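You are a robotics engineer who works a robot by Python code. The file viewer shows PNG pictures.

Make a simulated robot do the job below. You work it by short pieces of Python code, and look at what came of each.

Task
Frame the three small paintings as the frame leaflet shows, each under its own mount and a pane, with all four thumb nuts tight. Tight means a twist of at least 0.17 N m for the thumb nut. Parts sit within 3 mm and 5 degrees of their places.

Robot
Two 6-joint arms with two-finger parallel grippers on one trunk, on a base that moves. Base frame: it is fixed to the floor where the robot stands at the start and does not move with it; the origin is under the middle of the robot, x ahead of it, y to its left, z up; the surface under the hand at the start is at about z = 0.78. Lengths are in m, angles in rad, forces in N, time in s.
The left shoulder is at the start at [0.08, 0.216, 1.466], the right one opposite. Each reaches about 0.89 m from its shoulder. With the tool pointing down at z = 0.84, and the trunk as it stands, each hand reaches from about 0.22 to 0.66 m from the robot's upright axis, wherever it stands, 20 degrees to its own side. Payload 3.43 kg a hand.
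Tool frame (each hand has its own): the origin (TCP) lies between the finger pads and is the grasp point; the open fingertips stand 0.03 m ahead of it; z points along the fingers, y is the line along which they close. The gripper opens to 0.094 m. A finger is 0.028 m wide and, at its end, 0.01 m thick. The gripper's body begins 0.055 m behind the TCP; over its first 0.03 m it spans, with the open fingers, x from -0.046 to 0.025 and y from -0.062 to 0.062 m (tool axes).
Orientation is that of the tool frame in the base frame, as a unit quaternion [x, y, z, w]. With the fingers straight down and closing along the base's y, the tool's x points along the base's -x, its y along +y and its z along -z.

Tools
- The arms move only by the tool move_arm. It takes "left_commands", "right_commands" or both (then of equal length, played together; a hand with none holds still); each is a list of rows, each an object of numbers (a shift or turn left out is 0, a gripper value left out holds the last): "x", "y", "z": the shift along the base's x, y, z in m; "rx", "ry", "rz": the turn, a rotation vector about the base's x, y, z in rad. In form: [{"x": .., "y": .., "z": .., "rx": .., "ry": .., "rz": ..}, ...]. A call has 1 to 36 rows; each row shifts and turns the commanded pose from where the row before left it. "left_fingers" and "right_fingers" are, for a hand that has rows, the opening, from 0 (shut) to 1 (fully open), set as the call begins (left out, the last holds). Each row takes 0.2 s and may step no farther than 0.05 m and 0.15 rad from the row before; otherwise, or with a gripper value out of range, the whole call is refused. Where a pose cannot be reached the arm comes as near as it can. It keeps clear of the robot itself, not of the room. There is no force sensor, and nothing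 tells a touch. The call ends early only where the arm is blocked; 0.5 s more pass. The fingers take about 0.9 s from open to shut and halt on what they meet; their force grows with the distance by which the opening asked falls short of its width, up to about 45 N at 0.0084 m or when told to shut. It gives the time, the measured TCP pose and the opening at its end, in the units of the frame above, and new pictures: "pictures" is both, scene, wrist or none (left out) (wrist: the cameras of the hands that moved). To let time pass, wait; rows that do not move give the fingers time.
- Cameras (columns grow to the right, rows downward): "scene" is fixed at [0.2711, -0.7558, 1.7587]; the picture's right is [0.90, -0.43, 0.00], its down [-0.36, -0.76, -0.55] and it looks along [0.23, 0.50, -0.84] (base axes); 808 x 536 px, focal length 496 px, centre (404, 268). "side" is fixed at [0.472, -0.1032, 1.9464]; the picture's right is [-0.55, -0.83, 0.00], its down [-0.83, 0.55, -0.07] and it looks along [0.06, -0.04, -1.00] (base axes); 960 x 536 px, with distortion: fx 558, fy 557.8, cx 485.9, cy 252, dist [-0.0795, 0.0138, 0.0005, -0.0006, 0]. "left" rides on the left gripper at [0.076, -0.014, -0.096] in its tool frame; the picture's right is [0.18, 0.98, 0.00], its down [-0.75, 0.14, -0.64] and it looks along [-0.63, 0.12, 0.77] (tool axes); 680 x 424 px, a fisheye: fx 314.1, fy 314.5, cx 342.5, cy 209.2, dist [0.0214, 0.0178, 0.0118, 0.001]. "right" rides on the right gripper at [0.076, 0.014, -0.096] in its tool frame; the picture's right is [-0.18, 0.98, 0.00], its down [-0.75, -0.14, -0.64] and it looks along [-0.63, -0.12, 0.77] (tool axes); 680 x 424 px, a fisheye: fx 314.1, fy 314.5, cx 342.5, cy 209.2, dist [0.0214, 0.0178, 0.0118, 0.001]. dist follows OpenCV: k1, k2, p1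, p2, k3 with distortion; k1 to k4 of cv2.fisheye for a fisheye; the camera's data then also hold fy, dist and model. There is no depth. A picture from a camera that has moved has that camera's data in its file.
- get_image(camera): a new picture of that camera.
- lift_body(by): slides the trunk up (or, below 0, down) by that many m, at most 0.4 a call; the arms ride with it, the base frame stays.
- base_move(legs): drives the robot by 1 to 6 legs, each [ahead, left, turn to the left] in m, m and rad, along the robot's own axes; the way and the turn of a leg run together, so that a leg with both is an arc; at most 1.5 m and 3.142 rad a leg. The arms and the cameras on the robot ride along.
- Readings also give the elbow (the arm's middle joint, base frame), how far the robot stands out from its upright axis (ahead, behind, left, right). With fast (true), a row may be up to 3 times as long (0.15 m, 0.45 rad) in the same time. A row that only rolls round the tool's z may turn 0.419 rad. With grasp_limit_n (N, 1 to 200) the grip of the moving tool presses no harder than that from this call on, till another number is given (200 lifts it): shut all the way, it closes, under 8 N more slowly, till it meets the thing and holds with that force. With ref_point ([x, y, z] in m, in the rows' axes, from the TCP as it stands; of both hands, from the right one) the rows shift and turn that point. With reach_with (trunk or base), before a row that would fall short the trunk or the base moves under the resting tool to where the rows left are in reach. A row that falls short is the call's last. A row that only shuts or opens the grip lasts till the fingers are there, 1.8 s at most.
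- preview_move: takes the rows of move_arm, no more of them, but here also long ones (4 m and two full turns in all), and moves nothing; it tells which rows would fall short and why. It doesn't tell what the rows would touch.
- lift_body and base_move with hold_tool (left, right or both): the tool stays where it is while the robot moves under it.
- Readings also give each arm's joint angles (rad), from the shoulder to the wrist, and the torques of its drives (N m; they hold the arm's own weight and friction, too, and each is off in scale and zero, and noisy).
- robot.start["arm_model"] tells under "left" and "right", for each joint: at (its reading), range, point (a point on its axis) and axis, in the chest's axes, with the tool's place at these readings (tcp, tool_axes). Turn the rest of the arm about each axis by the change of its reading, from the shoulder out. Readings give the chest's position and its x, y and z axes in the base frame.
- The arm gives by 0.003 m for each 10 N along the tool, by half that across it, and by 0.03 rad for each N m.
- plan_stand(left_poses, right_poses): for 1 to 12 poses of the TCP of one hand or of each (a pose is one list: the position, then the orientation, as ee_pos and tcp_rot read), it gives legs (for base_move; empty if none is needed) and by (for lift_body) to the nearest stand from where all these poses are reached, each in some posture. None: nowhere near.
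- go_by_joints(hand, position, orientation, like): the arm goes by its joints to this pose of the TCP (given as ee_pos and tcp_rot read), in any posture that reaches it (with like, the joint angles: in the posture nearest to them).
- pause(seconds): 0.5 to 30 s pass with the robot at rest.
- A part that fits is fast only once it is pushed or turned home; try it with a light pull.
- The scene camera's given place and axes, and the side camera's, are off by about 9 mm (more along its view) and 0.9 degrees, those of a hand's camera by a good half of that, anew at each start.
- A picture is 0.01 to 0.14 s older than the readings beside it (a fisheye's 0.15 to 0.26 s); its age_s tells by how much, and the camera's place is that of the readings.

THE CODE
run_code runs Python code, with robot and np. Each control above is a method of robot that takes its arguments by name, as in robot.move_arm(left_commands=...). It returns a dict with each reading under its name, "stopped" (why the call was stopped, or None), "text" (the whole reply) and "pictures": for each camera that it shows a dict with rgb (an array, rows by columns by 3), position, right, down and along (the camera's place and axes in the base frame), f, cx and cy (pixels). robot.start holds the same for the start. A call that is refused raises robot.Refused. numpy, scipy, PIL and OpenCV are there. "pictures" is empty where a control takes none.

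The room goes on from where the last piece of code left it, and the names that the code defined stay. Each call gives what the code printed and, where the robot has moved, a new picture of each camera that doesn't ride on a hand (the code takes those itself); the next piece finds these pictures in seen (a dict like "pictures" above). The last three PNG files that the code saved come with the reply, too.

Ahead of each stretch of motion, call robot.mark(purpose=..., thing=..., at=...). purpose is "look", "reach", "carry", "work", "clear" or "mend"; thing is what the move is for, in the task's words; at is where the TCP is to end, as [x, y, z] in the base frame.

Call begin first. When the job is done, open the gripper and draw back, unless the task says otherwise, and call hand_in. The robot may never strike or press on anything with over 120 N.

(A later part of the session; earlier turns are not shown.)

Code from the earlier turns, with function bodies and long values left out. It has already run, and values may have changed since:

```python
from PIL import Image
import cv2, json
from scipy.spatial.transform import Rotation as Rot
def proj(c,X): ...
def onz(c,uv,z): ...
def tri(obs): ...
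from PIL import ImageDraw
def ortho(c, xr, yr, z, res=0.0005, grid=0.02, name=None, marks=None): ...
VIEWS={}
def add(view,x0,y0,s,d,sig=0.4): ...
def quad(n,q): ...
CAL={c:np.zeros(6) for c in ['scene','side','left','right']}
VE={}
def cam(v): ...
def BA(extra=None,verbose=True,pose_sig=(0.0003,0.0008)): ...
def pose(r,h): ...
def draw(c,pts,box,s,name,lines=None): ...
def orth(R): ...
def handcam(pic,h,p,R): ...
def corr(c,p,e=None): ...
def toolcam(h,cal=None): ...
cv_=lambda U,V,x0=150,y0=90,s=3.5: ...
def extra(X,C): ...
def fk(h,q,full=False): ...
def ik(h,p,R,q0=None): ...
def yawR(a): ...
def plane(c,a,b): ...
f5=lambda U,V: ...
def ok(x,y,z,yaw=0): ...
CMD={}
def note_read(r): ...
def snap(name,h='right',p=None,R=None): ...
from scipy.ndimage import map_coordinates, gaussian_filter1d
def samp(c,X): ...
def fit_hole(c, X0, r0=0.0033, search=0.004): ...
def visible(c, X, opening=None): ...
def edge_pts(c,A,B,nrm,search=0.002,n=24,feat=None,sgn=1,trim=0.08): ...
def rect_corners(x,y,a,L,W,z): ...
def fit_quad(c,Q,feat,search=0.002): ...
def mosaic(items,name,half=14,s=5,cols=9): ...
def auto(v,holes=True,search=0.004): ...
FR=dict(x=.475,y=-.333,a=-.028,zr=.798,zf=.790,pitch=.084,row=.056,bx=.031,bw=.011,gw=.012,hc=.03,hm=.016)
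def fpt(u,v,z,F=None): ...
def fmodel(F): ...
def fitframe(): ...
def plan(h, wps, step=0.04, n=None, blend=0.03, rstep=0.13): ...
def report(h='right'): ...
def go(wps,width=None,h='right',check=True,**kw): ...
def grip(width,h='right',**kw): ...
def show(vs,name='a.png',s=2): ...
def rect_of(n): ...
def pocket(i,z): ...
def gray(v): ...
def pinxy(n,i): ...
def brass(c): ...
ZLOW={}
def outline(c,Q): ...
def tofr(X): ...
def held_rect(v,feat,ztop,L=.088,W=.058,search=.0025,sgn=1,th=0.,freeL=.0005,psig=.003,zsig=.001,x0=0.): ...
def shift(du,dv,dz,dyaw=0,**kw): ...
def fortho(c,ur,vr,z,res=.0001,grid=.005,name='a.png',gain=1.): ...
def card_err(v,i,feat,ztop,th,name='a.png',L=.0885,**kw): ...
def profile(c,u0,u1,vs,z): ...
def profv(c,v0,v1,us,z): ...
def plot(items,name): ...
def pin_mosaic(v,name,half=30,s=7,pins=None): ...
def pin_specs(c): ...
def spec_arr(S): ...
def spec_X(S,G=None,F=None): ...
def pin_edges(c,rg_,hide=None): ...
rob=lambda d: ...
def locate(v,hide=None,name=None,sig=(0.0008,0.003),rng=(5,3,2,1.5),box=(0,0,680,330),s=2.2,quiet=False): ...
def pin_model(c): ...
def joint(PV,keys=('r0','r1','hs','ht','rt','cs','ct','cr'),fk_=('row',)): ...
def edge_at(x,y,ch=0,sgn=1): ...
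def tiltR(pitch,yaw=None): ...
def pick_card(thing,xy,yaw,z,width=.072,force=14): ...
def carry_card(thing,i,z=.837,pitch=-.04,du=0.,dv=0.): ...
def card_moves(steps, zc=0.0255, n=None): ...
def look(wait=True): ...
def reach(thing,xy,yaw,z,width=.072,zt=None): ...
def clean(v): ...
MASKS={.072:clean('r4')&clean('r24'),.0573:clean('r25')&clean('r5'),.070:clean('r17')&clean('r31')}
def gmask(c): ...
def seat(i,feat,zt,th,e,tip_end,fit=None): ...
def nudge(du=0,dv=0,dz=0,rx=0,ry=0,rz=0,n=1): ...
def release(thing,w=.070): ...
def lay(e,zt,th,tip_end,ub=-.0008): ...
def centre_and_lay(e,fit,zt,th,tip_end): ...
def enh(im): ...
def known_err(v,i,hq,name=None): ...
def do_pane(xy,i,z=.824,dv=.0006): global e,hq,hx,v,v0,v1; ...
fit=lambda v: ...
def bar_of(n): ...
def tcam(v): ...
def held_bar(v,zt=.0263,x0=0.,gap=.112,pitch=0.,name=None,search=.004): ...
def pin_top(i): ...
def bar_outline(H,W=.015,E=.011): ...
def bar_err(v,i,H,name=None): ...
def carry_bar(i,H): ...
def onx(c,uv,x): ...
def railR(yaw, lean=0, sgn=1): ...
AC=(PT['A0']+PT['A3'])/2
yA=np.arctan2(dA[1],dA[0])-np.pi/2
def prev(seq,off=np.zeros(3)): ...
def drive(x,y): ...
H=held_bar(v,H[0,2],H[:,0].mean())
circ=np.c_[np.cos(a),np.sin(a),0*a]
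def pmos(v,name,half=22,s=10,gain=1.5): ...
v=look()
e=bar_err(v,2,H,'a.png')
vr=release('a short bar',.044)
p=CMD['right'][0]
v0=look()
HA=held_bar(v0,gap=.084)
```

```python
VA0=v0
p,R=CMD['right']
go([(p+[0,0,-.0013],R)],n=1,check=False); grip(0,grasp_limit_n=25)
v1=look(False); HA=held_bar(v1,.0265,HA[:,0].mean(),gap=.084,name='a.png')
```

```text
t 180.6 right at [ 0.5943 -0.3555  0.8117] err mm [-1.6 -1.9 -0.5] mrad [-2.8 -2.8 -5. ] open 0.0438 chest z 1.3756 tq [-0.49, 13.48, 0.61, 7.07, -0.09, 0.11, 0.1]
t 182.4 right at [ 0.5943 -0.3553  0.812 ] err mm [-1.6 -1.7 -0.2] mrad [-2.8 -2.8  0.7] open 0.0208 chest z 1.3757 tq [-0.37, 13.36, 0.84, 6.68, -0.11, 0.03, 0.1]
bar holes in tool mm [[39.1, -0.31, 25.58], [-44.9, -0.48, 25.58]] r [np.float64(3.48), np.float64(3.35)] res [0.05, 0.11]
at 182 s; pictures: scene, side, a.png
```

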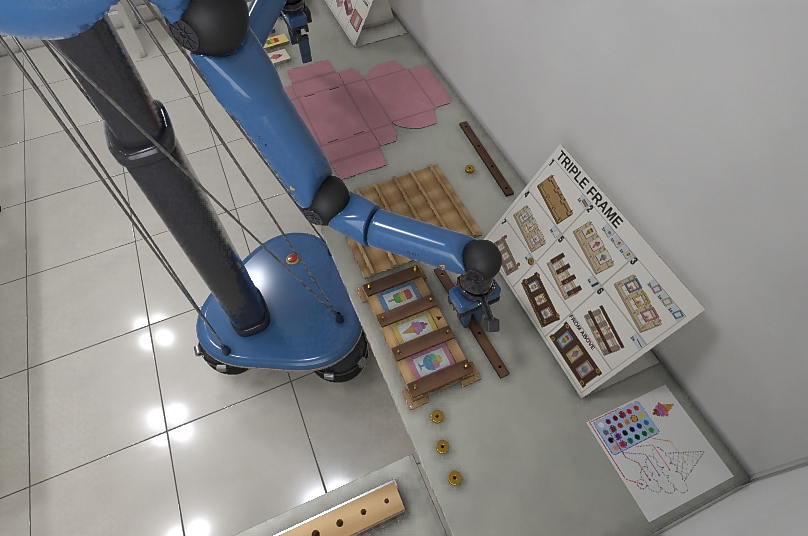

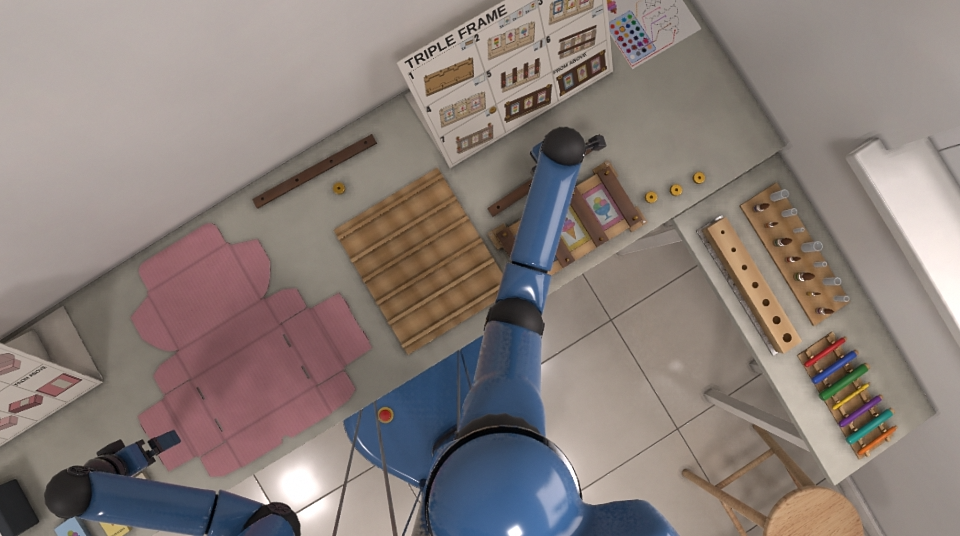

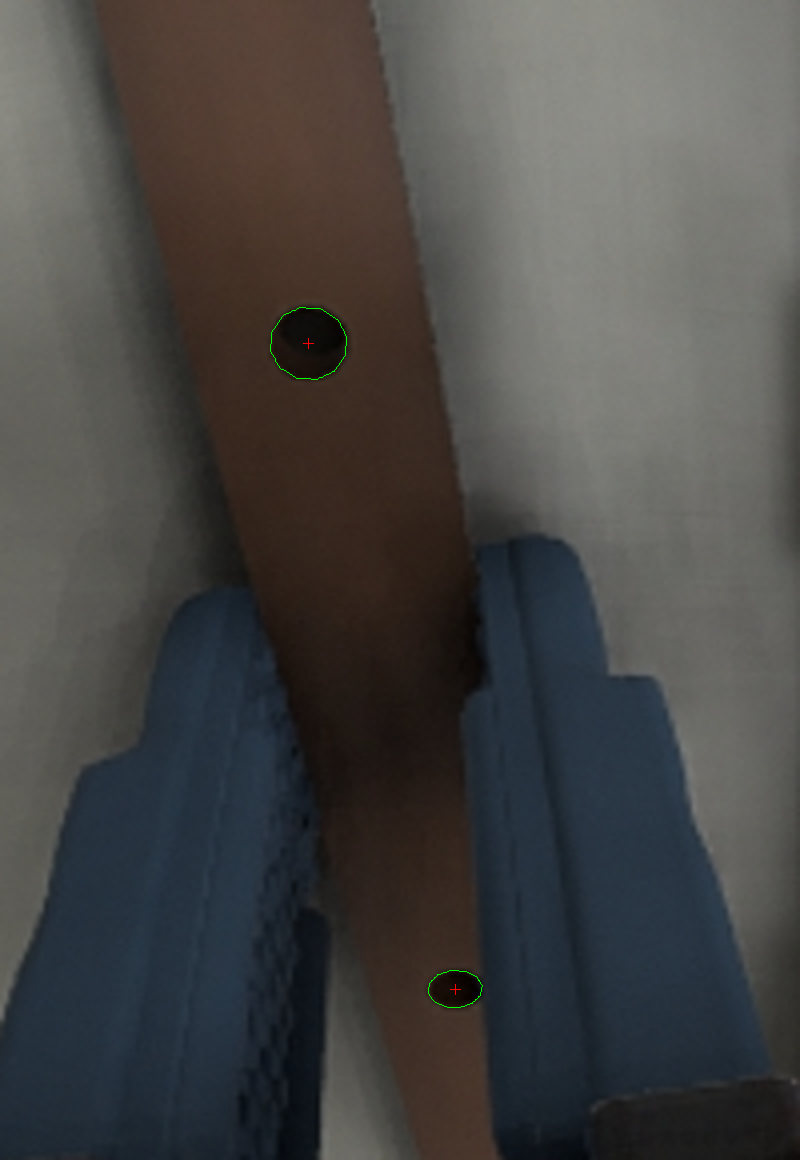

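```python
def edge_line(c,P0,P1,out,rg=.0015,n=60,chan=None):
    # the picture edge near the 3D segment; returns samples and their offsets along out (m), with strengths
    X=np.linspace(P0,P1,n); t=np.arange(-rg,rg+1e-9,.00005); out=np.array(out,float)
    pr,_=samp(c,X[:,None]+out*t[None,:,None]); pr=pr.astype(float)
    if chan is None: g=np.linalg.norm(gaussian_filter1d(pr,4,axis=1,order=1),axis=-1)
    else: g=gaussian_filter1d(pr@np.array(chan,float),4,axis=1,order=1)
    j=g.argmax(1); ok=(j>2)&(j<len(t)-3)
    return X[ok],t[j][ok],g.max(1)[ok]
def rail_edges(v,H):
    c=tcam(v); z=H[0,2]; y0=H[:,1].mean(); res=[]
    for s,(a,b) in((-1,(.066,.02)),(-1,(-.035,-.07)),(1,(.066,.02))):
        X,o,w=edge_line(c,[a,y0+s*.011,z],[b,y0+s*.011,z],[0,s,0],chan=(-1,1,2))
        y=X[:,1]+s*o; k=np.polyfit(X[:,0],y,1); res.append((s,X[:,0].mean(),np.median(y),k[0],np.std(y-np.polyval(k,X[:,0]))))
    print('edges (side,x,y,slope,sd) mm',np.round(np.array(res)*[1,1e3,1e3,1e3,1e3],2).tolist())
    print('yaw in tool from the left edge, mrad %.1f'%((res[0][2]-res[1][2])/(res[0][1]-res[1][1])*1e3),'width %.2f'%((res[2][2]-res[0][2])*1e3))
    return res
rail_edges(v1,HA); rail_edges(VA0,np.array([[39.26, -0.51, 27.94], [-44.74, -0.34, 27.94]])/1e3)
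def carry_rail(s,H,via=[],z=.868):
    p=CMD['right'][0]; R=railR(FR['a']-.001); C=H.mean(0)+[0,0,.007]
    t=fpt(s*.056+.0009,.0012,pin_top(0)+.004)-R.apply(C)
    robot.mark(purpose='carry',thing='a long rail',at=[t[0],t[1],.838])
    go(via+[([t[0],t[1],z],R),(t,None)],blend=.02); return look()
p=CMD['right'][0]
v=carry_rail(1,HA,[([p[0],p[1],.868],None)])
HA=held_bar(v,HA[0,2],HA[:,0].mean(),gap=.084); show([v],'a.png')
```

```text
edges (side,x,y,slope,sd) mm [[-1.0, 43.0, -11.34, 0.94, 0.53], [-1.0, -52.5, -11.44, 1.17, 0.14], [1.0, 43.0, 10.86, 3.31, 0.07]]
yaw in tool from the left edge, mrad 1.0 width 22.20
edges (side,x,y,slope,sd) mm [[-1.0, 43.0, -11.6, 4.39, 0.39], [-1.0, -52.5, -11.32, -1.28, 0.15], [1.0, 43.0, 10.62, 4.82, 0.1]]
yaw in tool from the left edge, mrad -2.9 width 22.22
t 183.9 right at [ 0.53   -0.334   0.8598] err mm [-2.2 -1.6 -1.4] mrad [-4.3 -1.3  5.5] open 0.0208 chest z 1.3754 tq [-0.18, 10.44, 0.93, 7.44, -0.14, 0.2, 0.04]
bar holes in tool mm [[39.03, -0.38, 25.67], [-44.97, -0.51, 25.67]] r [np.float64(3.43), np.float64(3.36)] res [0.34, 0.19]
at 184 s; pictures: scene, side, a.png
```

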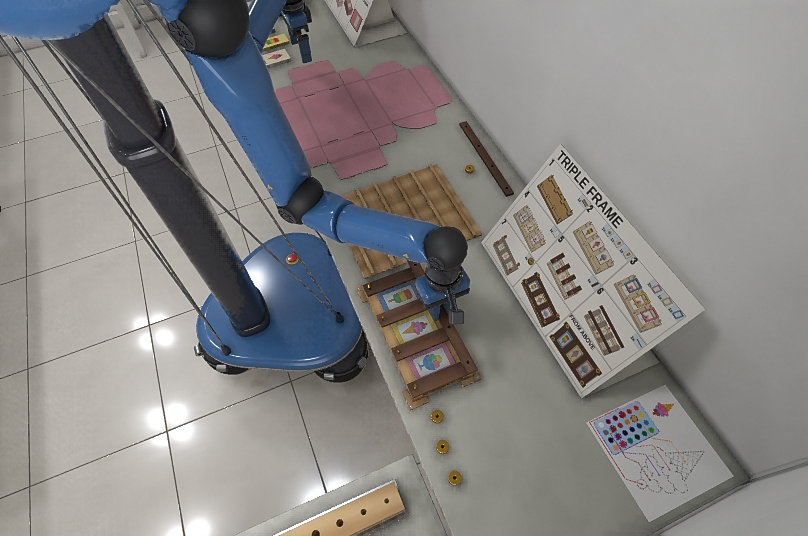

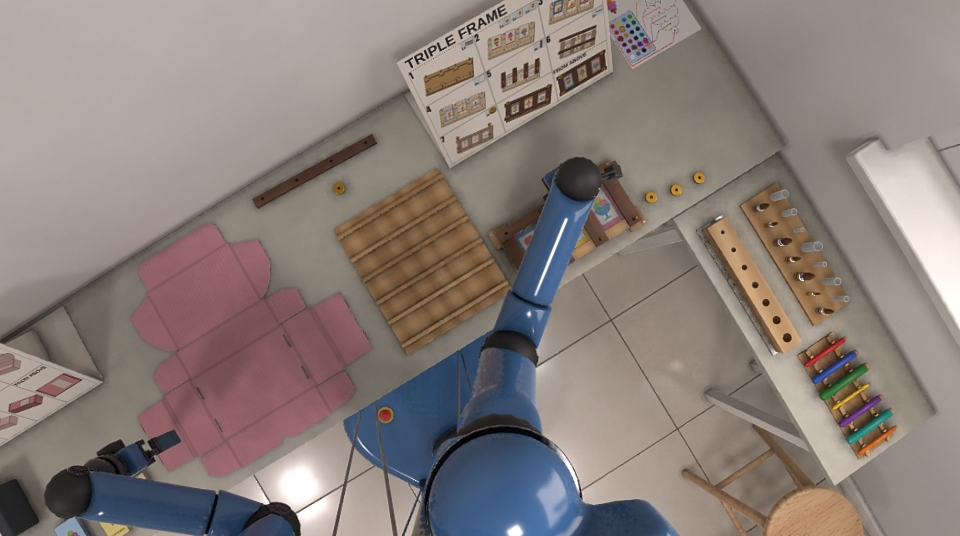

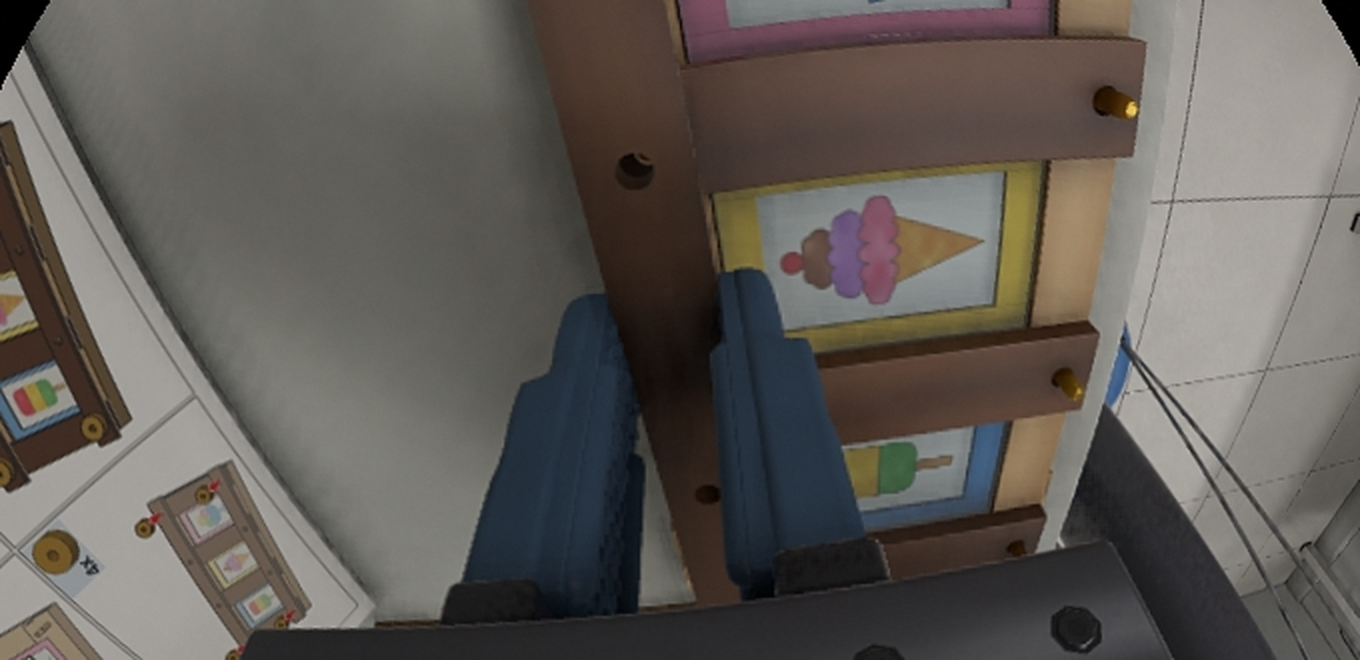

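```python
print([k for k in VIEWS], [k for k in VE])
print(list(MASKS))
VRA=v
fortho(cam('r96'),(-.085,.085),(-.16,.16),FR['zr'],res=.0002,grid=.01,name='a.png',gain=1.3)
fortho(cam(v),(-.085,.085),(-.16,.16),FR['zr'],res=.0002,grid=.01,name='b.png',gain=1.3)
```

```text
['scene0', 'side0', 'left0', 'right0', 'r1', 'l1', 'r2', 'l2', 'r3', 'r4', 'r5', 'r6', 'r6b', 'r6c', 'r6d', 'r11', 'r12', 'r13', 'r14', 'r15', 'r16', 'r17', 'r18', 'r19', 'r20', 'r21', 'r22', 'r23', 'r24', 'r25', 'r26', 'r27', 'r28', 'r29', 'r30', 'r31', 'r32', 'r33', 'r34', 'r35', 'r36', 'r37', 'r38', 'r39', 'r40', 'r41', 'r42', 'r43', 'r44', 'r45', 'r46', 'r47', 'r48', 'r49', 'r50', 'r51', 'r52', 'r53', 'r54', 'r55', 'r56', 'r57', 'r58', 'r59', 'r60', 'r61', 'r62', 'r63', 'r64', 'r65', 'r66', 'r67', 'r68', 'r69', 'r70', 'r71', 'r72', 'r73', 'r74', 'r75', 'r76', 'r77', 'r78', 'r79', 'r80', 'r81', 'r82', 'r83', 'r84', 'r85', 'r86', 'r87', 'r88', 'r89', 'r90', 'r91', 'r92', 'r93', 'r94', 'r95', 'r96', 'r97', 'r98', 'r99', 'r100', 'r101'] ['left0', 'right0', 'l1', 'l2', 'r1', 'r2', 'r3', 'r6d', 'r11', 'r12', 'r13', 'r14', 'r15', 'r16', 'r17', 'r4', 'r19', 'r20', 'r21', 'r22', 'r23', 'r25', 'r26', 'r27', 'r28', 'r29', 'r30', 'r33', 'r34', 'r35', 'r36', 'r37', 'r38', 'r39', 'r42', 'r43', 'r46', 'r47', 'r51', 'r52', 'r53', 'r54', 'r55', 'r56', 'r57', 'r60', 'r61', 'r62', 'r63', 'r64', 'r68', 'r69', 'r70', 'r71', 'r74', 'r75', 'r76', 'r80', 'r81', 'r82', 'r86', 'r87', 'r88', 'r89', 'r91', 'r94', 'r95', 'r96', 'r97']
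[0.072, 0.0573, 0.07]
at 184 s; pictures: a.png, b.png
```

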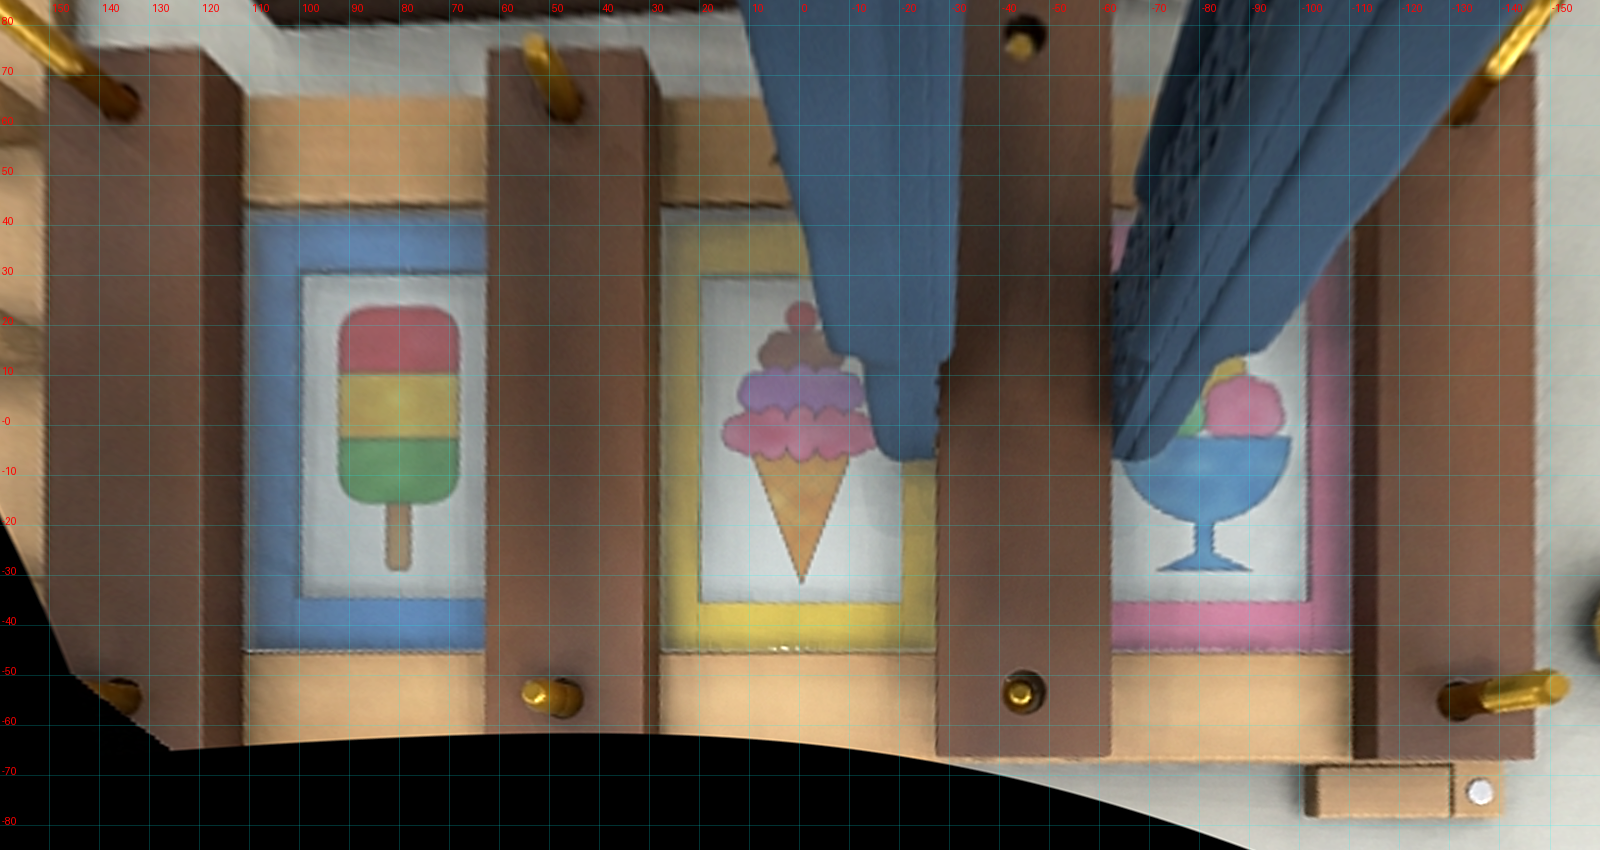

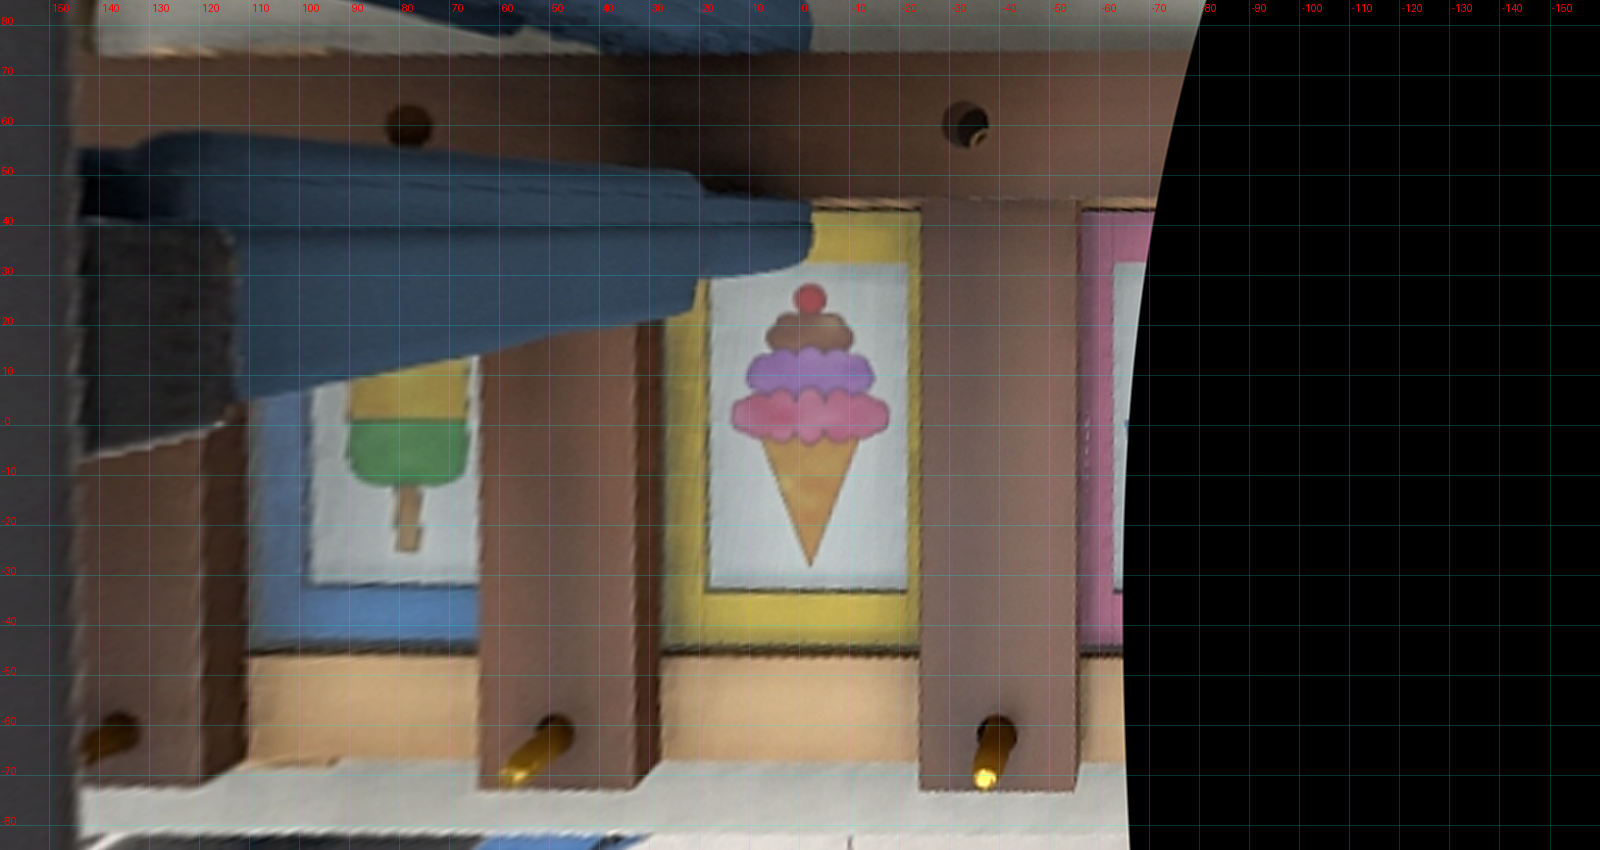

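```python
EM={'uo':.0665,'ui':.0455,'Lb':.0665,'Wb':.015,'hb':.007,'wu':.033,'wv':.020,'zm':-.0027,'Lr':.146,'Wr':.011,'hr':.007}
for i in range(4): EM.update({'b%du'%i:0.,'b%dv'%i:0.,'b%da'%i:0.})
for i in range(3): EM.update({'m%du'%i:0.,'m%dv'%i:0.,'m%da'%i:0.})
for n in 'nf': EM.update({'r%su'%n:0.,'r%sv'%n:0.,'r%sa'%n:0.})
def obj_place(o,M):
    if o=='rim': return 0,0,0
    if o[0]=='b': return M[o+'u'],(1.5-int(o[1]))*.084+M[o+'v'],M[o+'a']
    if o[0]=='m': return M[o+'u'],(1-int(o[1]))*.084+M[o+'v'],M[o+'a']
    if o[0]=='r': return (.056 if o[1]=='f' else -.056)+M[o+'u'],M[o+'v'],M[o+'a']
def edge_X(E,M=None):
    # E: (object, axis of the normal 0=u 1=v, sign, dimension's name, level, positions along); frame coordinates with z over the rim
    M=M or EM; o,ax,s,dim,lev,t=E; u0,v0,a=obj_place(o,M); L=np.zeros((len(t),2)); L[:,ax]=s*M[dim]; L[:,1-ax]=t
    z={'rim':0,'bt':M['hb'],'m':M['zm'],'rt':M['hb']+M['hr']}[lev]
    return fpt(u0+L[:,0]-a*L[:,1],v0+L[:,1]+a*L[:,0],FR['zr']+z+0*t).T
def boxes(objs):
    B={}
    for o in objs:
        u,v,a=obj_place(o,EM)
        B[o]=(np.array([u-EM['Lb'],v-EM['Wb'],FR['zr']]),np.array([u+EM['Lb'],v+EM['Wb'],FR['zr']+.007])) if o[0]=='b' else (np.array([u-EM['Wr'],v-EM['Lr'],FR['zr']+.007]),np.array([u+EM['Wr'],v+EM['Lr'],FR['zr']+.014]))
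    for s in(-1,1):
        for i in range(4): B['p%d%d'%(s,i)]=(np.array([s*.056-.003,(1.5-i)*.084-.003,FR['zr']]),np.array([s*.056+.003,(1.5-i)*.084+.003,pin_top(i)]))
    return B
def hidden(Xf,Cf,B,skip,m=.0015):
    h=np.zeros(len(Xf),bool); D=Cf-Xf
    for o,(lo,hi) in B.items():
        if o==skip: continue
        lo=lo-[m,m,0]; hi=hi+[m,m,0]
        with np.errstate(all='ignore'): t0=(lo-Xf)/D; t1=(hi-Xf)/D
        a=np.minimum(t0,t1).max(1); b=np.maximum(t0,t1).min(1); h|=(a<b)&(b>.002)
    return h
def edge_list(Cf,objs):
    out=[]; tv=np.arange(-.108,.108,.002)
    for s in(1,-1):
        if s*Cf[0]<EM['uo']: out.append(('rim',0,s,'uo','rim',tv[np.abs(tv)<.09]))
        out.append(('rim',0,s,'ui','rim',tv[np.abs((tv+.042)%.084-.042)<.026]))
    for i in range(3):
        o='m%d'%i; u,v,a=obj_place(o,EM)
        for s in(1,-1):
            if s*(Cf[0]-u)>EM['wu']-.012: out.append((o,0,s,'wu','m',np.arange(-.017,.0171,.002)))
            if s*(Cf[1]-v)>EM['wv']-.012: out.append((o,1,s,'wv','m',np.arange(-.030,.0301,.002)))
    for o in objs:
        u,v,a=obj_place(o,EM)
        for s in(1,-1):
            if o[0]=='b':
                d=s*(Cf[1]-v)-EM['Wb']
                if d<0: out.append((o,1,s,'Wb','bt',np.arange(-.062,.0621,.002)))
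                elif d>.03: out.append((o,1,s,'Wb','rim',np.r_[np.arange(-.063,-.048,.002),np.arange(.049,.064,.002)]))
                if s*(Cf[0]-u)-EM['Lb']<0: out.append((o,0,s,'Lb','bt',np.arange(-.012,.0121,.002)))
            else:
                if s*(Cf[0]-u)-EM['Wr']<0: out.append((o,0,s,'Wr','rt',np.arange(-.142,.142,.002)))
                if s*(Cf[1]-v)-EM['Lr']<0: out.append((o,1,s,'Lr','rt',np.arange(-.008,.0081,.002)))
    return out
def find_edges(c,objs,rg,hide=None):
    Cf=tofr(c['position'][None])[0]; B=boxes(objs); im=c['rgb'].astype(np.float32); out=[]
    for E in edge_list(Cf,objs):
        X=edge_X(E); uv=proj(c,X); ok=visible(c,X)&~hidden(tofr(X),Cf,B,E[0])
        if hide is not None: ok&=np.array([cv2.pointPolygonTest(hide,tuple(map(float,u)),True)<-4 for u in uv])
        if ok.sum()<3: continue
        E=E[:5]+(E[5][ok],); X=X[ok]; uv=uv[ok]
        tg=proj(c,edge_X(E[:5]+(E[5]+1e-4,)))-uv; N=np.c_[tg[:,1],-tg[:,0]]; N/=np.linalg.norm(N,axis=1,keepdims=True)
        F=Rot.from_rotvec([0,0,FR['a']]).apply(np.eye(3)[E[1]]*E[2]); N*=np.sign((N*(proj(c,X+1e-4*F)-uv)).sum(1))[:,None]
        t=np.arange(-rg-1.5,rg+1.51,.1); Q=uv[:,None]+N[:,None]*t[None,:,None]
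        pr=np.stack([map_coordinates(im[...,k],[Q[...,1],Q[...,0]],order=1,mode='nearest') for k in range(3)],-1)
        G=gaussian_filter1d(pr,5,axis=1,order=1)*10
        if E[3]=='ui': g=G@[.6,.4,0]
        else:
            d=pr[:,-8:].mean(1)-pr[:,:8].mean(1); dn=np.linalg.norm(d,axis=1); g=(G*(d/(dn[:,None]+1e-6))[:,None]).sum(-1)*(dn>18)[:,None]
        g=g[:,15:-15]; j=g.argmax(1); w=g.max(1); k=(j>0)&(j<g.shape[1]-1)&(w>8)
        if k.sum()<3: continue
        out.append((E[:5]+(E[5][k],),N[k],Q[np.arange(len(Q)),j+15][k]))
    return out
def pin_edges2(c,rg_,hide=None):
    A=spec_arr(pin_specs(c)); X=spec_X(A); uv=proj(c,X); side=A[:,2]<2
    o=np.c_[np.cos(A[:,3]),np.sin(A[:,3]),0*A[:,3]]; tg=np.where(side[:,None],[0,0,1.],np.c_[-o[:,1],o[:,0],o[:,2]])
    tg=proj(c,X+1e-4*tg)-uv; ou=proj(c,X+1e-4*o)-uv
    N=np.c_[tg[:,1],-tg[:,0]]; N/=np.linalg.norm(N,axis=1,keepdims=True); N*=np.sign((N*ou).sum(1))[:,None]
    t=np.arange(-rg_-1.5,rg_+1.51,.1); Q=uv[:,None]+N[:,None]*t[None,:,None]; im=c['rgb'].astype(np.float32)
    pr=np.stack([map_coordinates(im[...,k],[Q[...,1],Q[...,0]],order=1,mode='nearest') for k in range(3)],-1)
    bg=pr[:,-8:].mean(1); dark=(bg[:,1]<95)&(bg[:,1]-bg[:,2]<22)
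    f=np.where(dark[:,None],pr[...,1]-pr[...,2],-pr[...,2])
    g=(-gaussian_filter1d(f,6,axis=1,order=1)*10)[:,15:-15]; j=g.argmax(1); w=g.max(1); E=Q[np.arange(len(Q)),j+15]
    okk=visible(c,X)&(j>0)&(j<g.shape[1]-1)&(w>5)
    if hide is not None: okk&=np.array([cv2.pointPolygonTest(hide,tuple(map(float,u)),True)<-3 for u in uv])
    W=np.where(side,1,.5)*np.where(dark,.7,1)
    return A[okk],N[okk],E[okk],W[okk]
def rail_outline(H):
    d=H[0]-H[1]; d/=np.linalg.norm(d); C=H.mean(0); w=np.cross([0,0,1],d); c=toolcam('right')
    Q=np.array([C+d*.085+w*.011,C+d*.085-w*.011,C-d*.147-w*.011,C-d*.147+w*.011])
    return cv2.convexHull(np.vstack([outline(c,Q),outline(c,Q+[0,0,.007])])).reshape(-1,2)
Hb=np.array([[.0555,-.0004,.0258],[-.0565,-.0004,.0258]]); hb_=bar_outline(Hb)
BV={'r80':(['b0'],hb_),'r81':(['b0'],hb_),'r82':(['b0'],hb_),'r83':(['b0','b1'],None),'r86':(['b0','b1'],hb_),'r88':(['b0','b1'],hb_),'r89':(['b0','b1'],hb_),'r90':(['b0','b1','b3'],None),'r91':(['b0','b1','b3'],None),
 'r94':(['b0','b1','b3'],hb_),'r96':(['b0','b1','b3'],hb_),'r97':(['b0','b1','b3'],hb_),'r98':(['b0','b1','b2','b3'],None),'r99':(['b0','b1','b2','b3'],None),'r101':(['b0','b1','b2','b3'],rail_outline(HA))}
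def set_zlow(objs):
    for n in 'nf':
        for i in range(4): ZLOW[(n,i)]=FR['zr']+(.007 if 'b%d'%i in objs else 0)+(.007 if 'r'+n in objs else 0)
def bundle(views,keys,rgs,sig=(.001,.004)):
    base={v:corr(VIEWS[v][0],CAL[VIEWS[v][1]]) for v in views}
    for v in views: gmask(base[v])
    pri=np.array([.0005 if k[-1]!='a' else .006 for k in keys]); x00=np.array([EM0[k] for k in keys])
    for rg in rgs:
        D={}
        for v in views:
            objs,hide=BV[v]; set_zlow(objs); c=corr(base[v],np.zeros(6),VE.get(v,np.zeros(6)))
            A,N,E,W=pin_edges2(c,rg,hide); D[v]=(find_edges(c,objs,rg,hide),spec_X(A),N,E,W)
        def res_v(v,e,M):
            c=corr(base[v],np.zeros(6),e); Ed,X,N,E,W=D[v]
            Xe=np.vstack([edge_X(q[0],M) for q in Ed]); Ne=np.vstack([q[1] for q in Ed]); Ee=np.vstack([q[2] for q in Ed])
            return np.r_[((proj(c,Xe)-Ee)*Ne).sum(1),((proj(c,X)-E)*N).sum(1)*W]
        x=np.r_[[EM[k] for k in keys],np.concatenate([VE.get(v,np.zeros(6)) for v in views])]; nk=len(keys)
        for it in range(4):
            M=dict(EM); M.update(zip(keys,x[:nk])); Hm=np.zeros((len(x),len(x))); g=np.zeros(len(x)); mad={}
            for iv,v in enumerate(views):
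                sl=slice(nk+6*iv,nk+6*iv+6); e=x[sl]; r=res_v(v,e,M); J=np.zeros((len(r),len(x))); mad[v]=(len(r),np.median(np.abs(r)))
                for k in range(nk): M2=dict(M); M2[keys[k]]+=1e-5; J[:,k]=(res_v(v,e,M2)-r)/1e-5
                for k in range(6): e2=e.copy(); e2[k]+=1e-5; J[:,nk+6*iv+k]=(res_v(v,e2,M)-r)/1e-5
                w=1/(1+(r/.5)**2)/.8**2; Hm+=J.T@(J*w[:,None]); g+=J.T@(w*r)
            pw=1/np.r_[pri,np.tile(np.repeat(sig,3),len(views))]**2; Hm+=np.diag(pw); g+=pw*(x-np.r_[x00,np.zeros(6*len(views))])
            x=x-np.linalg.solve(Hm,g)
        EM.update(zip(keys,x[:nk]))
        for iv,v in enumerate(views): VE[v]=x[nk+6*iv:nk+6*iv+6].copy()
    sd=np.sqrt(np.diag(np.linalg.inv(Hm)))
    for iv,v in enumerate(views):
        tp,tR=cam(v)['tool']; cm=VIEWS[v][0]['raw'][4]
        print(v,'n %d mad %.2f'%mad[v],'tool-cmd',np.round((tp-cm[0])*1e3,2),np.round((tR*cm[1].inv()).as_rotvec()*1e3,1),'sd',np.round(sd[nk+6*iv:nk+6*iv+6]*1e3,2))
    if keys: print({k:round(float(EM[k])*1e3,2) for k in keys})
    return D
def show_edges(v,D,name,s=2.2):
    c=cam(v); I=Image.fromarray(c['rgb'][:330]).resize((int(680*s),int(330*s)),Image.LANCZOS); dr=ImageDraw.Draw(I); Ed,X,N,E,W=D[v]
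    for q in Ed+[(None,N,E)]:
        P_=proj(c,X if q[0] is None else edge_X(q[0])); r=((P_-q[2])*q[1]).sum(1)
        for u,rr in zip((P_+.5)*s-.5,r): dr.ellipse([u[0]-1,u[1]-1,u[0]+1,u[1]+1],fill=(0,255,0) if abs(rr)<.5 else (255,255,0) if abs(rr)<1 else (255,0,0))
    I.save(name)
EM0=dict(EM); VEold=dict(VE)
keys=[k for k in EM if k[0]!='r' and k not in('Lr','Wr','hr')]
D=bundle(list(BV),keys,(4,2.5,1.5))
show_edges('r101',D,'a.png'); show_edges('r98',D,'b.png'); show_edges('r99',D,'c.png')
```

```text
r80 n 476 mad 0.20 tool-cmd [-0.58 -1.51 -0.89] [-0.7 -2.   2.8] sd [0.08 0.14 0.1  1.12 1.47 0.54]
r81 n 473 mad 0.19 tool-cmd [-0.21 -1.21 -1.06] [-1.  -0.4  1.6] sd [0.07 0.13 0.09 1.07 1.4  0.54]
r82 n 506 mad 0.20 tool-cmd [-0.08 -0.86 -0.39] [-2.6  0.5  3.2] sd [0.05 0.09 0.08 0.86 1.27 0.43]
r83 n 574 mad 0.19 tool-cmd [-0.77 -0.21 -1.86] [-3.2  2.4  3.3] sd [0.05 0.06 0.07 0.73 1.18 0.37]
r86 n 502 mad 0.16 tool-cmd [-1.23 -1.82 -1.23] [-2.8  0.6  5.1] sd [0.11 0.11 0.21 1.16 1.33 0.65]
r88 n 470 mad 0.16 tool-cmd [-0.5  -1.33 -0.37] [-2.6  1.6  2.4] sd [0.11 0.11 0.21 1.15 1.31 0.68]
r89 n 417 mad 0.16 tool-cmd [-0.58 -1.15  0.09] [-2.5 -0.5  2. ] sd [0.08 0.09 0.18 1.13 1.32 0.73]
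r90 n 531 mad 0.18 tool-cmd [-0.5  -1.23 -0.2 ] [-1.8  0.1  2.1] sd [0.07 0.07 0.16 1.07 1.2  0.65]
r91 n 498 mad 0.21 tool-cmd [0.71 0.25 0.21] [-4.8  3.7  4.3] sd [0.23 0.09 0.2  1.01 1.84 0.78]
r94 n 487 mad 0.11 tool-cmd [-1.23 -1.11 -0.66] [-7.  -1.1  6.7] sd [0.07 0.1  0.08 0.77 1.12 0.47]
r96 n 531 mad 0.12 tool-cmd [-1.13 -1.81 -0.26] [-7.1 -0.8  3. ] sd [0.06 0.09 0.07 0.71 1.06 0.43]
r97 n 488 mad 0.11 tool-cmd [-0.69 -1.48  0.32] [-7.  -1.3  2.8] sd [0.05 0.08 0.07 0.67 1.02 0.43]
r98 n 573 mad 0.14 tool-cmd [-0.67 -1.37  0.16] [-6.8 -1.2  2.7] sd [0.05 0.06 0.07 0.62 0.99 0.41]
r99 n 286 mad 0.17 tool-cmd [-1.06 -2.8  -0.19] [-1.7 -0.5 -1.7] sd [0.17 0.2  0.36 1.3  1.56 0.85]
r101 n 298 mad 0.18 tool-cmd [-0.23 -3.14  0.07] [-2.4  0.3  6.7] sd [0.25 0.17 0.32 1.79 2.58 1.26]
{'uo': 66.62, 'ui': 45.58, 'Lb': 67.07, 'Wb': 14.77, 'hb': 7.82, 'wu': 33.86, 'wv': 21.0, 'zm': -3.29, 'b0u': 0.68, 'b0v': -0.08, 'b0a': 2.99, 'b1u': 0.5, 'b1v': 0.67, 'b1a': -0.25, 'b2u': 0.56, 'b2v': 0.27, 'b2a': -1.65, 'b3u': -0.17, 'b3v': 0.37, 'b3a': -4.57, 'm0u': 0.68, 'm0v': -0.28, 'm0a': -1.09, 'm1u': -0.2, 'm1v': 0.52, 'm1a': -1.04, 'm2u': 0.1, 'm2v': 0.34, 'm2a': -0.98}
at 184 s; pictures: a.png, b.png, c.png
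```

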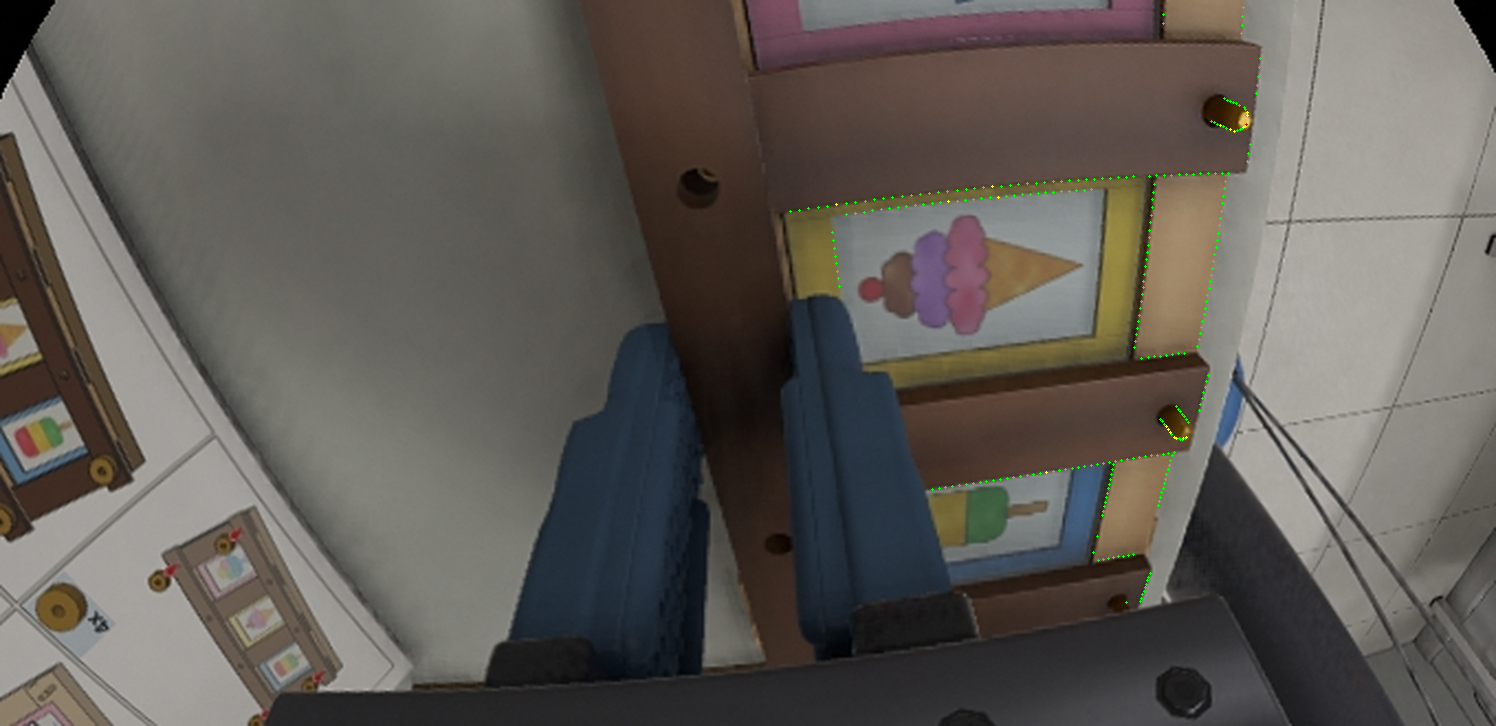

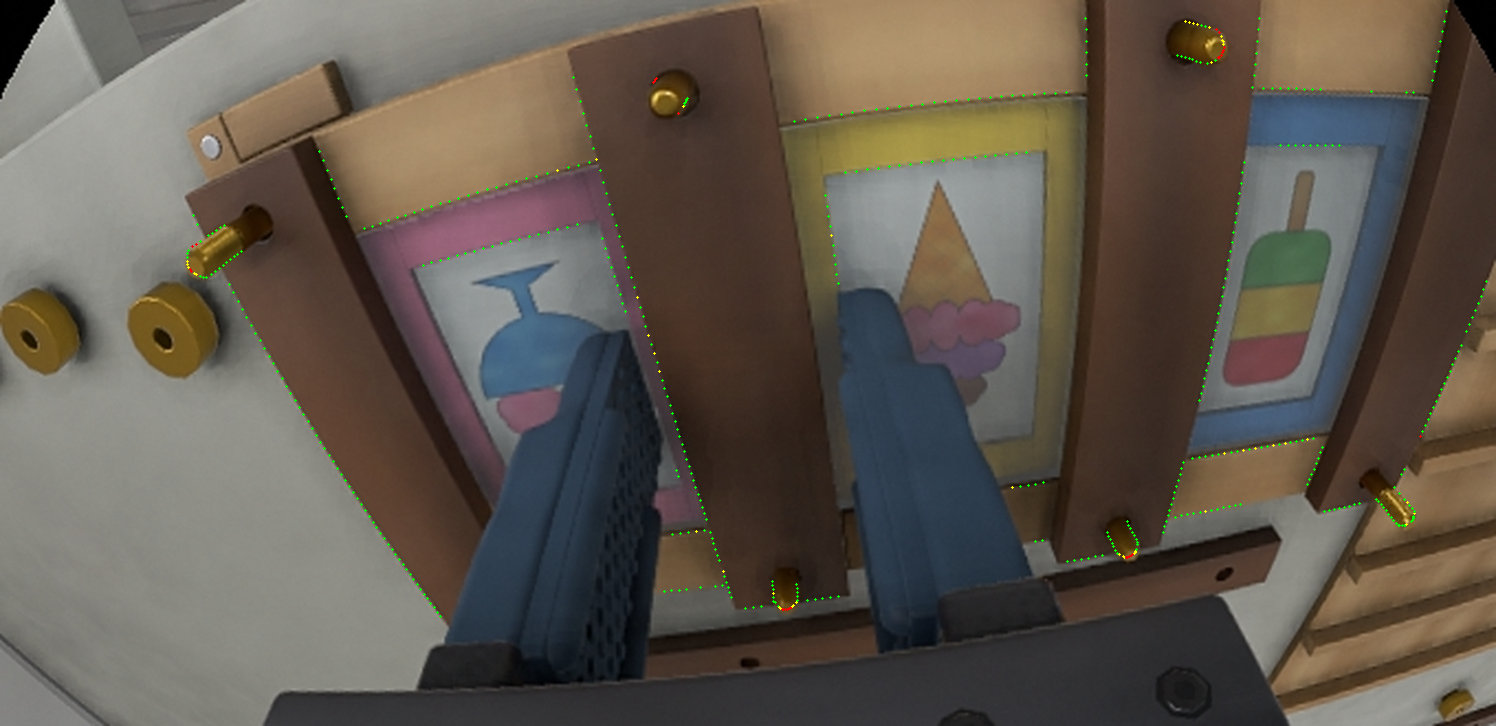

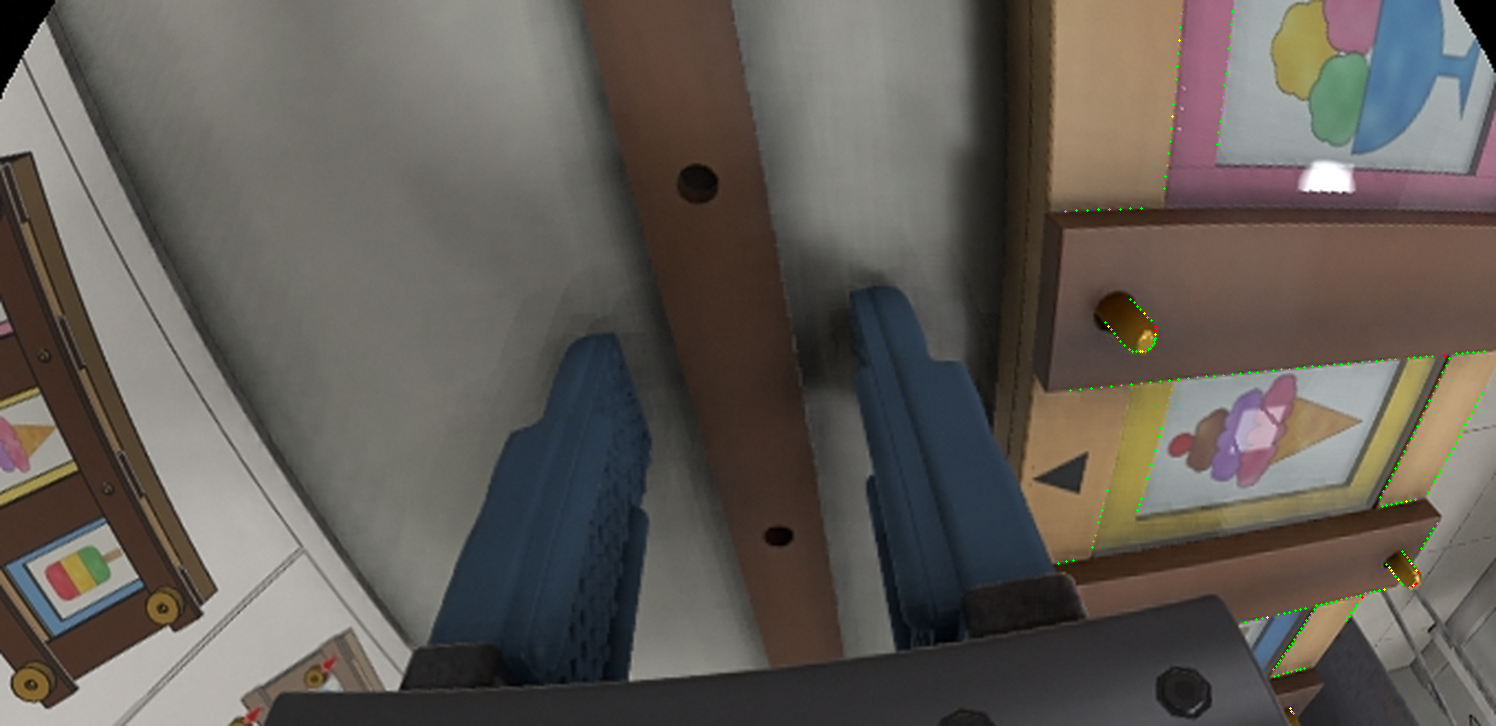

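```python
TH=.0079; EM['hr']=EM0['hr']=TH
def set_zlow(objs):
    for n in 'nf':
        for i in range(4): ZLOW[(n,i)]=FR['zr']+(TH if 'b%d'%i in objs else 0)+(TH if 'r'+n in objs else 0)
OBJS=['b0','b1','b2','b3']
def loc2(v,hide=None,name=None,rgs=(4,2.5,1.5)):
    BV[v]=(list(OBJS),hide); D=bundle([v],[],rgs)
    if name: show_edges(v,D,name)
    return cam(v)
def rail_err(v,s,H,name=None,yaw=.0015,zoom=None):
    c=loc2(v,rail_outline(H),name); tp,tR=c['tool']; C=np.array([H[:,0].mean(),H[0,1]-.042*yaw,H[0,2]+TH])
    Q=tofr(tp+tR.apply(C+np.outer([-.126,-.042,.042,.126],[1,yaw,0]))); E=Q-np.array([[s*.056,(1.5-i)*.084,0] for i in range(4)])
    print('holes off the pins mm (u,v,bottom z), left to right',np.round(E*1e3,2).tolist())
    if zoom:
        t=tcam(v); t=dict(t); t['rgb']=np.clip(t['rgb']*2.5,0,255).astype(np.uint8); tip=tR.inv().apply(fpt(s*.056,-.042,FR['zr']+.018)-tp); u0=proj(t,H[0]).astype(int)
        draw(t,[tip],(u0[0]-22,u0[1]-24,u0[0]+22,u0[1]+20),16,zoom,[H[0]+.0035*circ,H[0]+[0,0,TH]+.0035*circ,tip+.0015*circ])
    return np.array([E[:,0].mean(),E[:,1].mean(),E[:,2].mean(),-(E[0,0]-E[3,0])/.252,(E[0,2]-E[3,2])/.252])
HA=np.array([[.03907,-.00033,.0256],[-.04493,-.00047,.0256]])
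e=rail_err('r101',1,HA,None,zoom='a.png'); print(e); rail_edges('r101',HA)
```

```text
r101 n 294 mad 0.18 tool-cmd [-0.23 -3.15  0.09] [-2.4  0.2  6.7] sd [0.22 0.14 0.3  1.59 2.48 1.15]
holes off the pins mm (u,v,bottom z), left to right [[0.21, -2.0, 827.43], [0.56, -2.0, 827.63], [0.92, -1.99, 827.83], [1.28, -1.99, 828.03]]
[ 0.0007 -0.002   0.8277  0.0042 -0.0024]
edges (side,x,y,slope,sd) mm [[-1.0, 43.0, -11.25, 0.12, 0.07], [-1.0, -52.5, -11.45, 13.39, 0.3], [1.0, 43.0, 10.6, -1.6, 0.42]]
yaw in tool from the left edge, mrad 2.1 width 21.85
at 184 s; pictures: a.png
```

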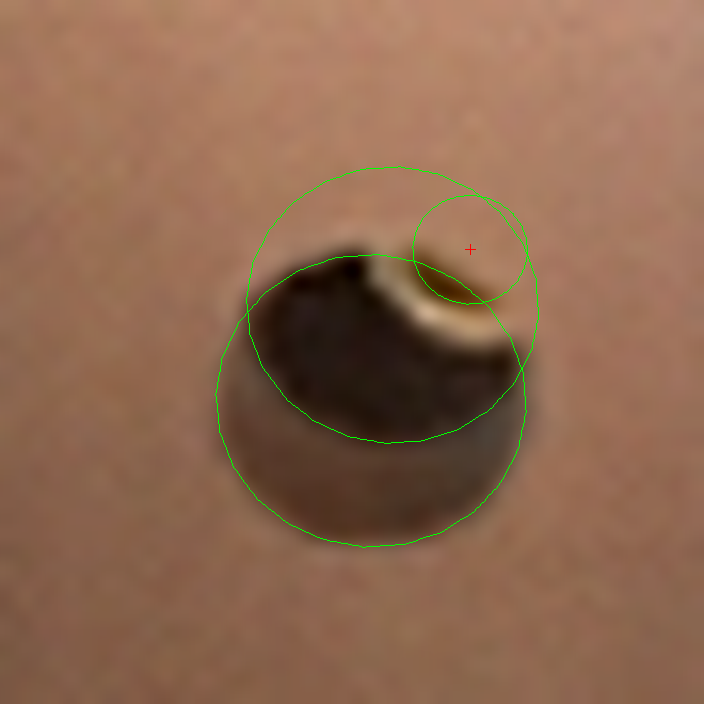

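```python
du,dv,dy=-.0007,.002,-.0045
card_moves([(du,dv,-.0003,0,dy),(du,dv,-.0018,0,dy)],zc=.03)
v=look(); e=rail_err(v,1,HA,None,zoom='a.png'); print(e); report()
```

```text
t 185.0 right at [ 0.5318 -0.3311  0.8598] err mm [ 0.3 -0.7  0.4] mrad [-4.2  1.5 -1.3] open 0.0208 chest z 1.3754 tq [-0.28, 11.23, 0.87, 6.95, -0.06, 0.07, 0.03]
r102 n 312 mad 0.18 tool-cmd [ 0.77 -2.94 -0.07] [-2.9  1.   2.9] sd [0.22 0.13 0.28 1.56 2.44 1.1 ]
holes off the pins mm (u,v,bottom z), left to right [[1.56, 0.22, 825.41], [1.21, 0.22, 825.65], [0.86, 0.22, 825.9], [0.52, 0.22, 826.15]]
[ 0.001   0.0002  0.8258 -0.0041 -0.003 ]
t 185.5 right at [ 0.5318 -0.3313  0.8599] err mm [ 0.3 -0.9  0.5] mrad [-4.2  1.5 -1.3] open 0.0208 chest z 1.3754 tq [-0.06, 10.61, 0.8, 7.2, -0.06, 0.09, 0.05]
at 186 s; pictures: scene, side, a.png
```

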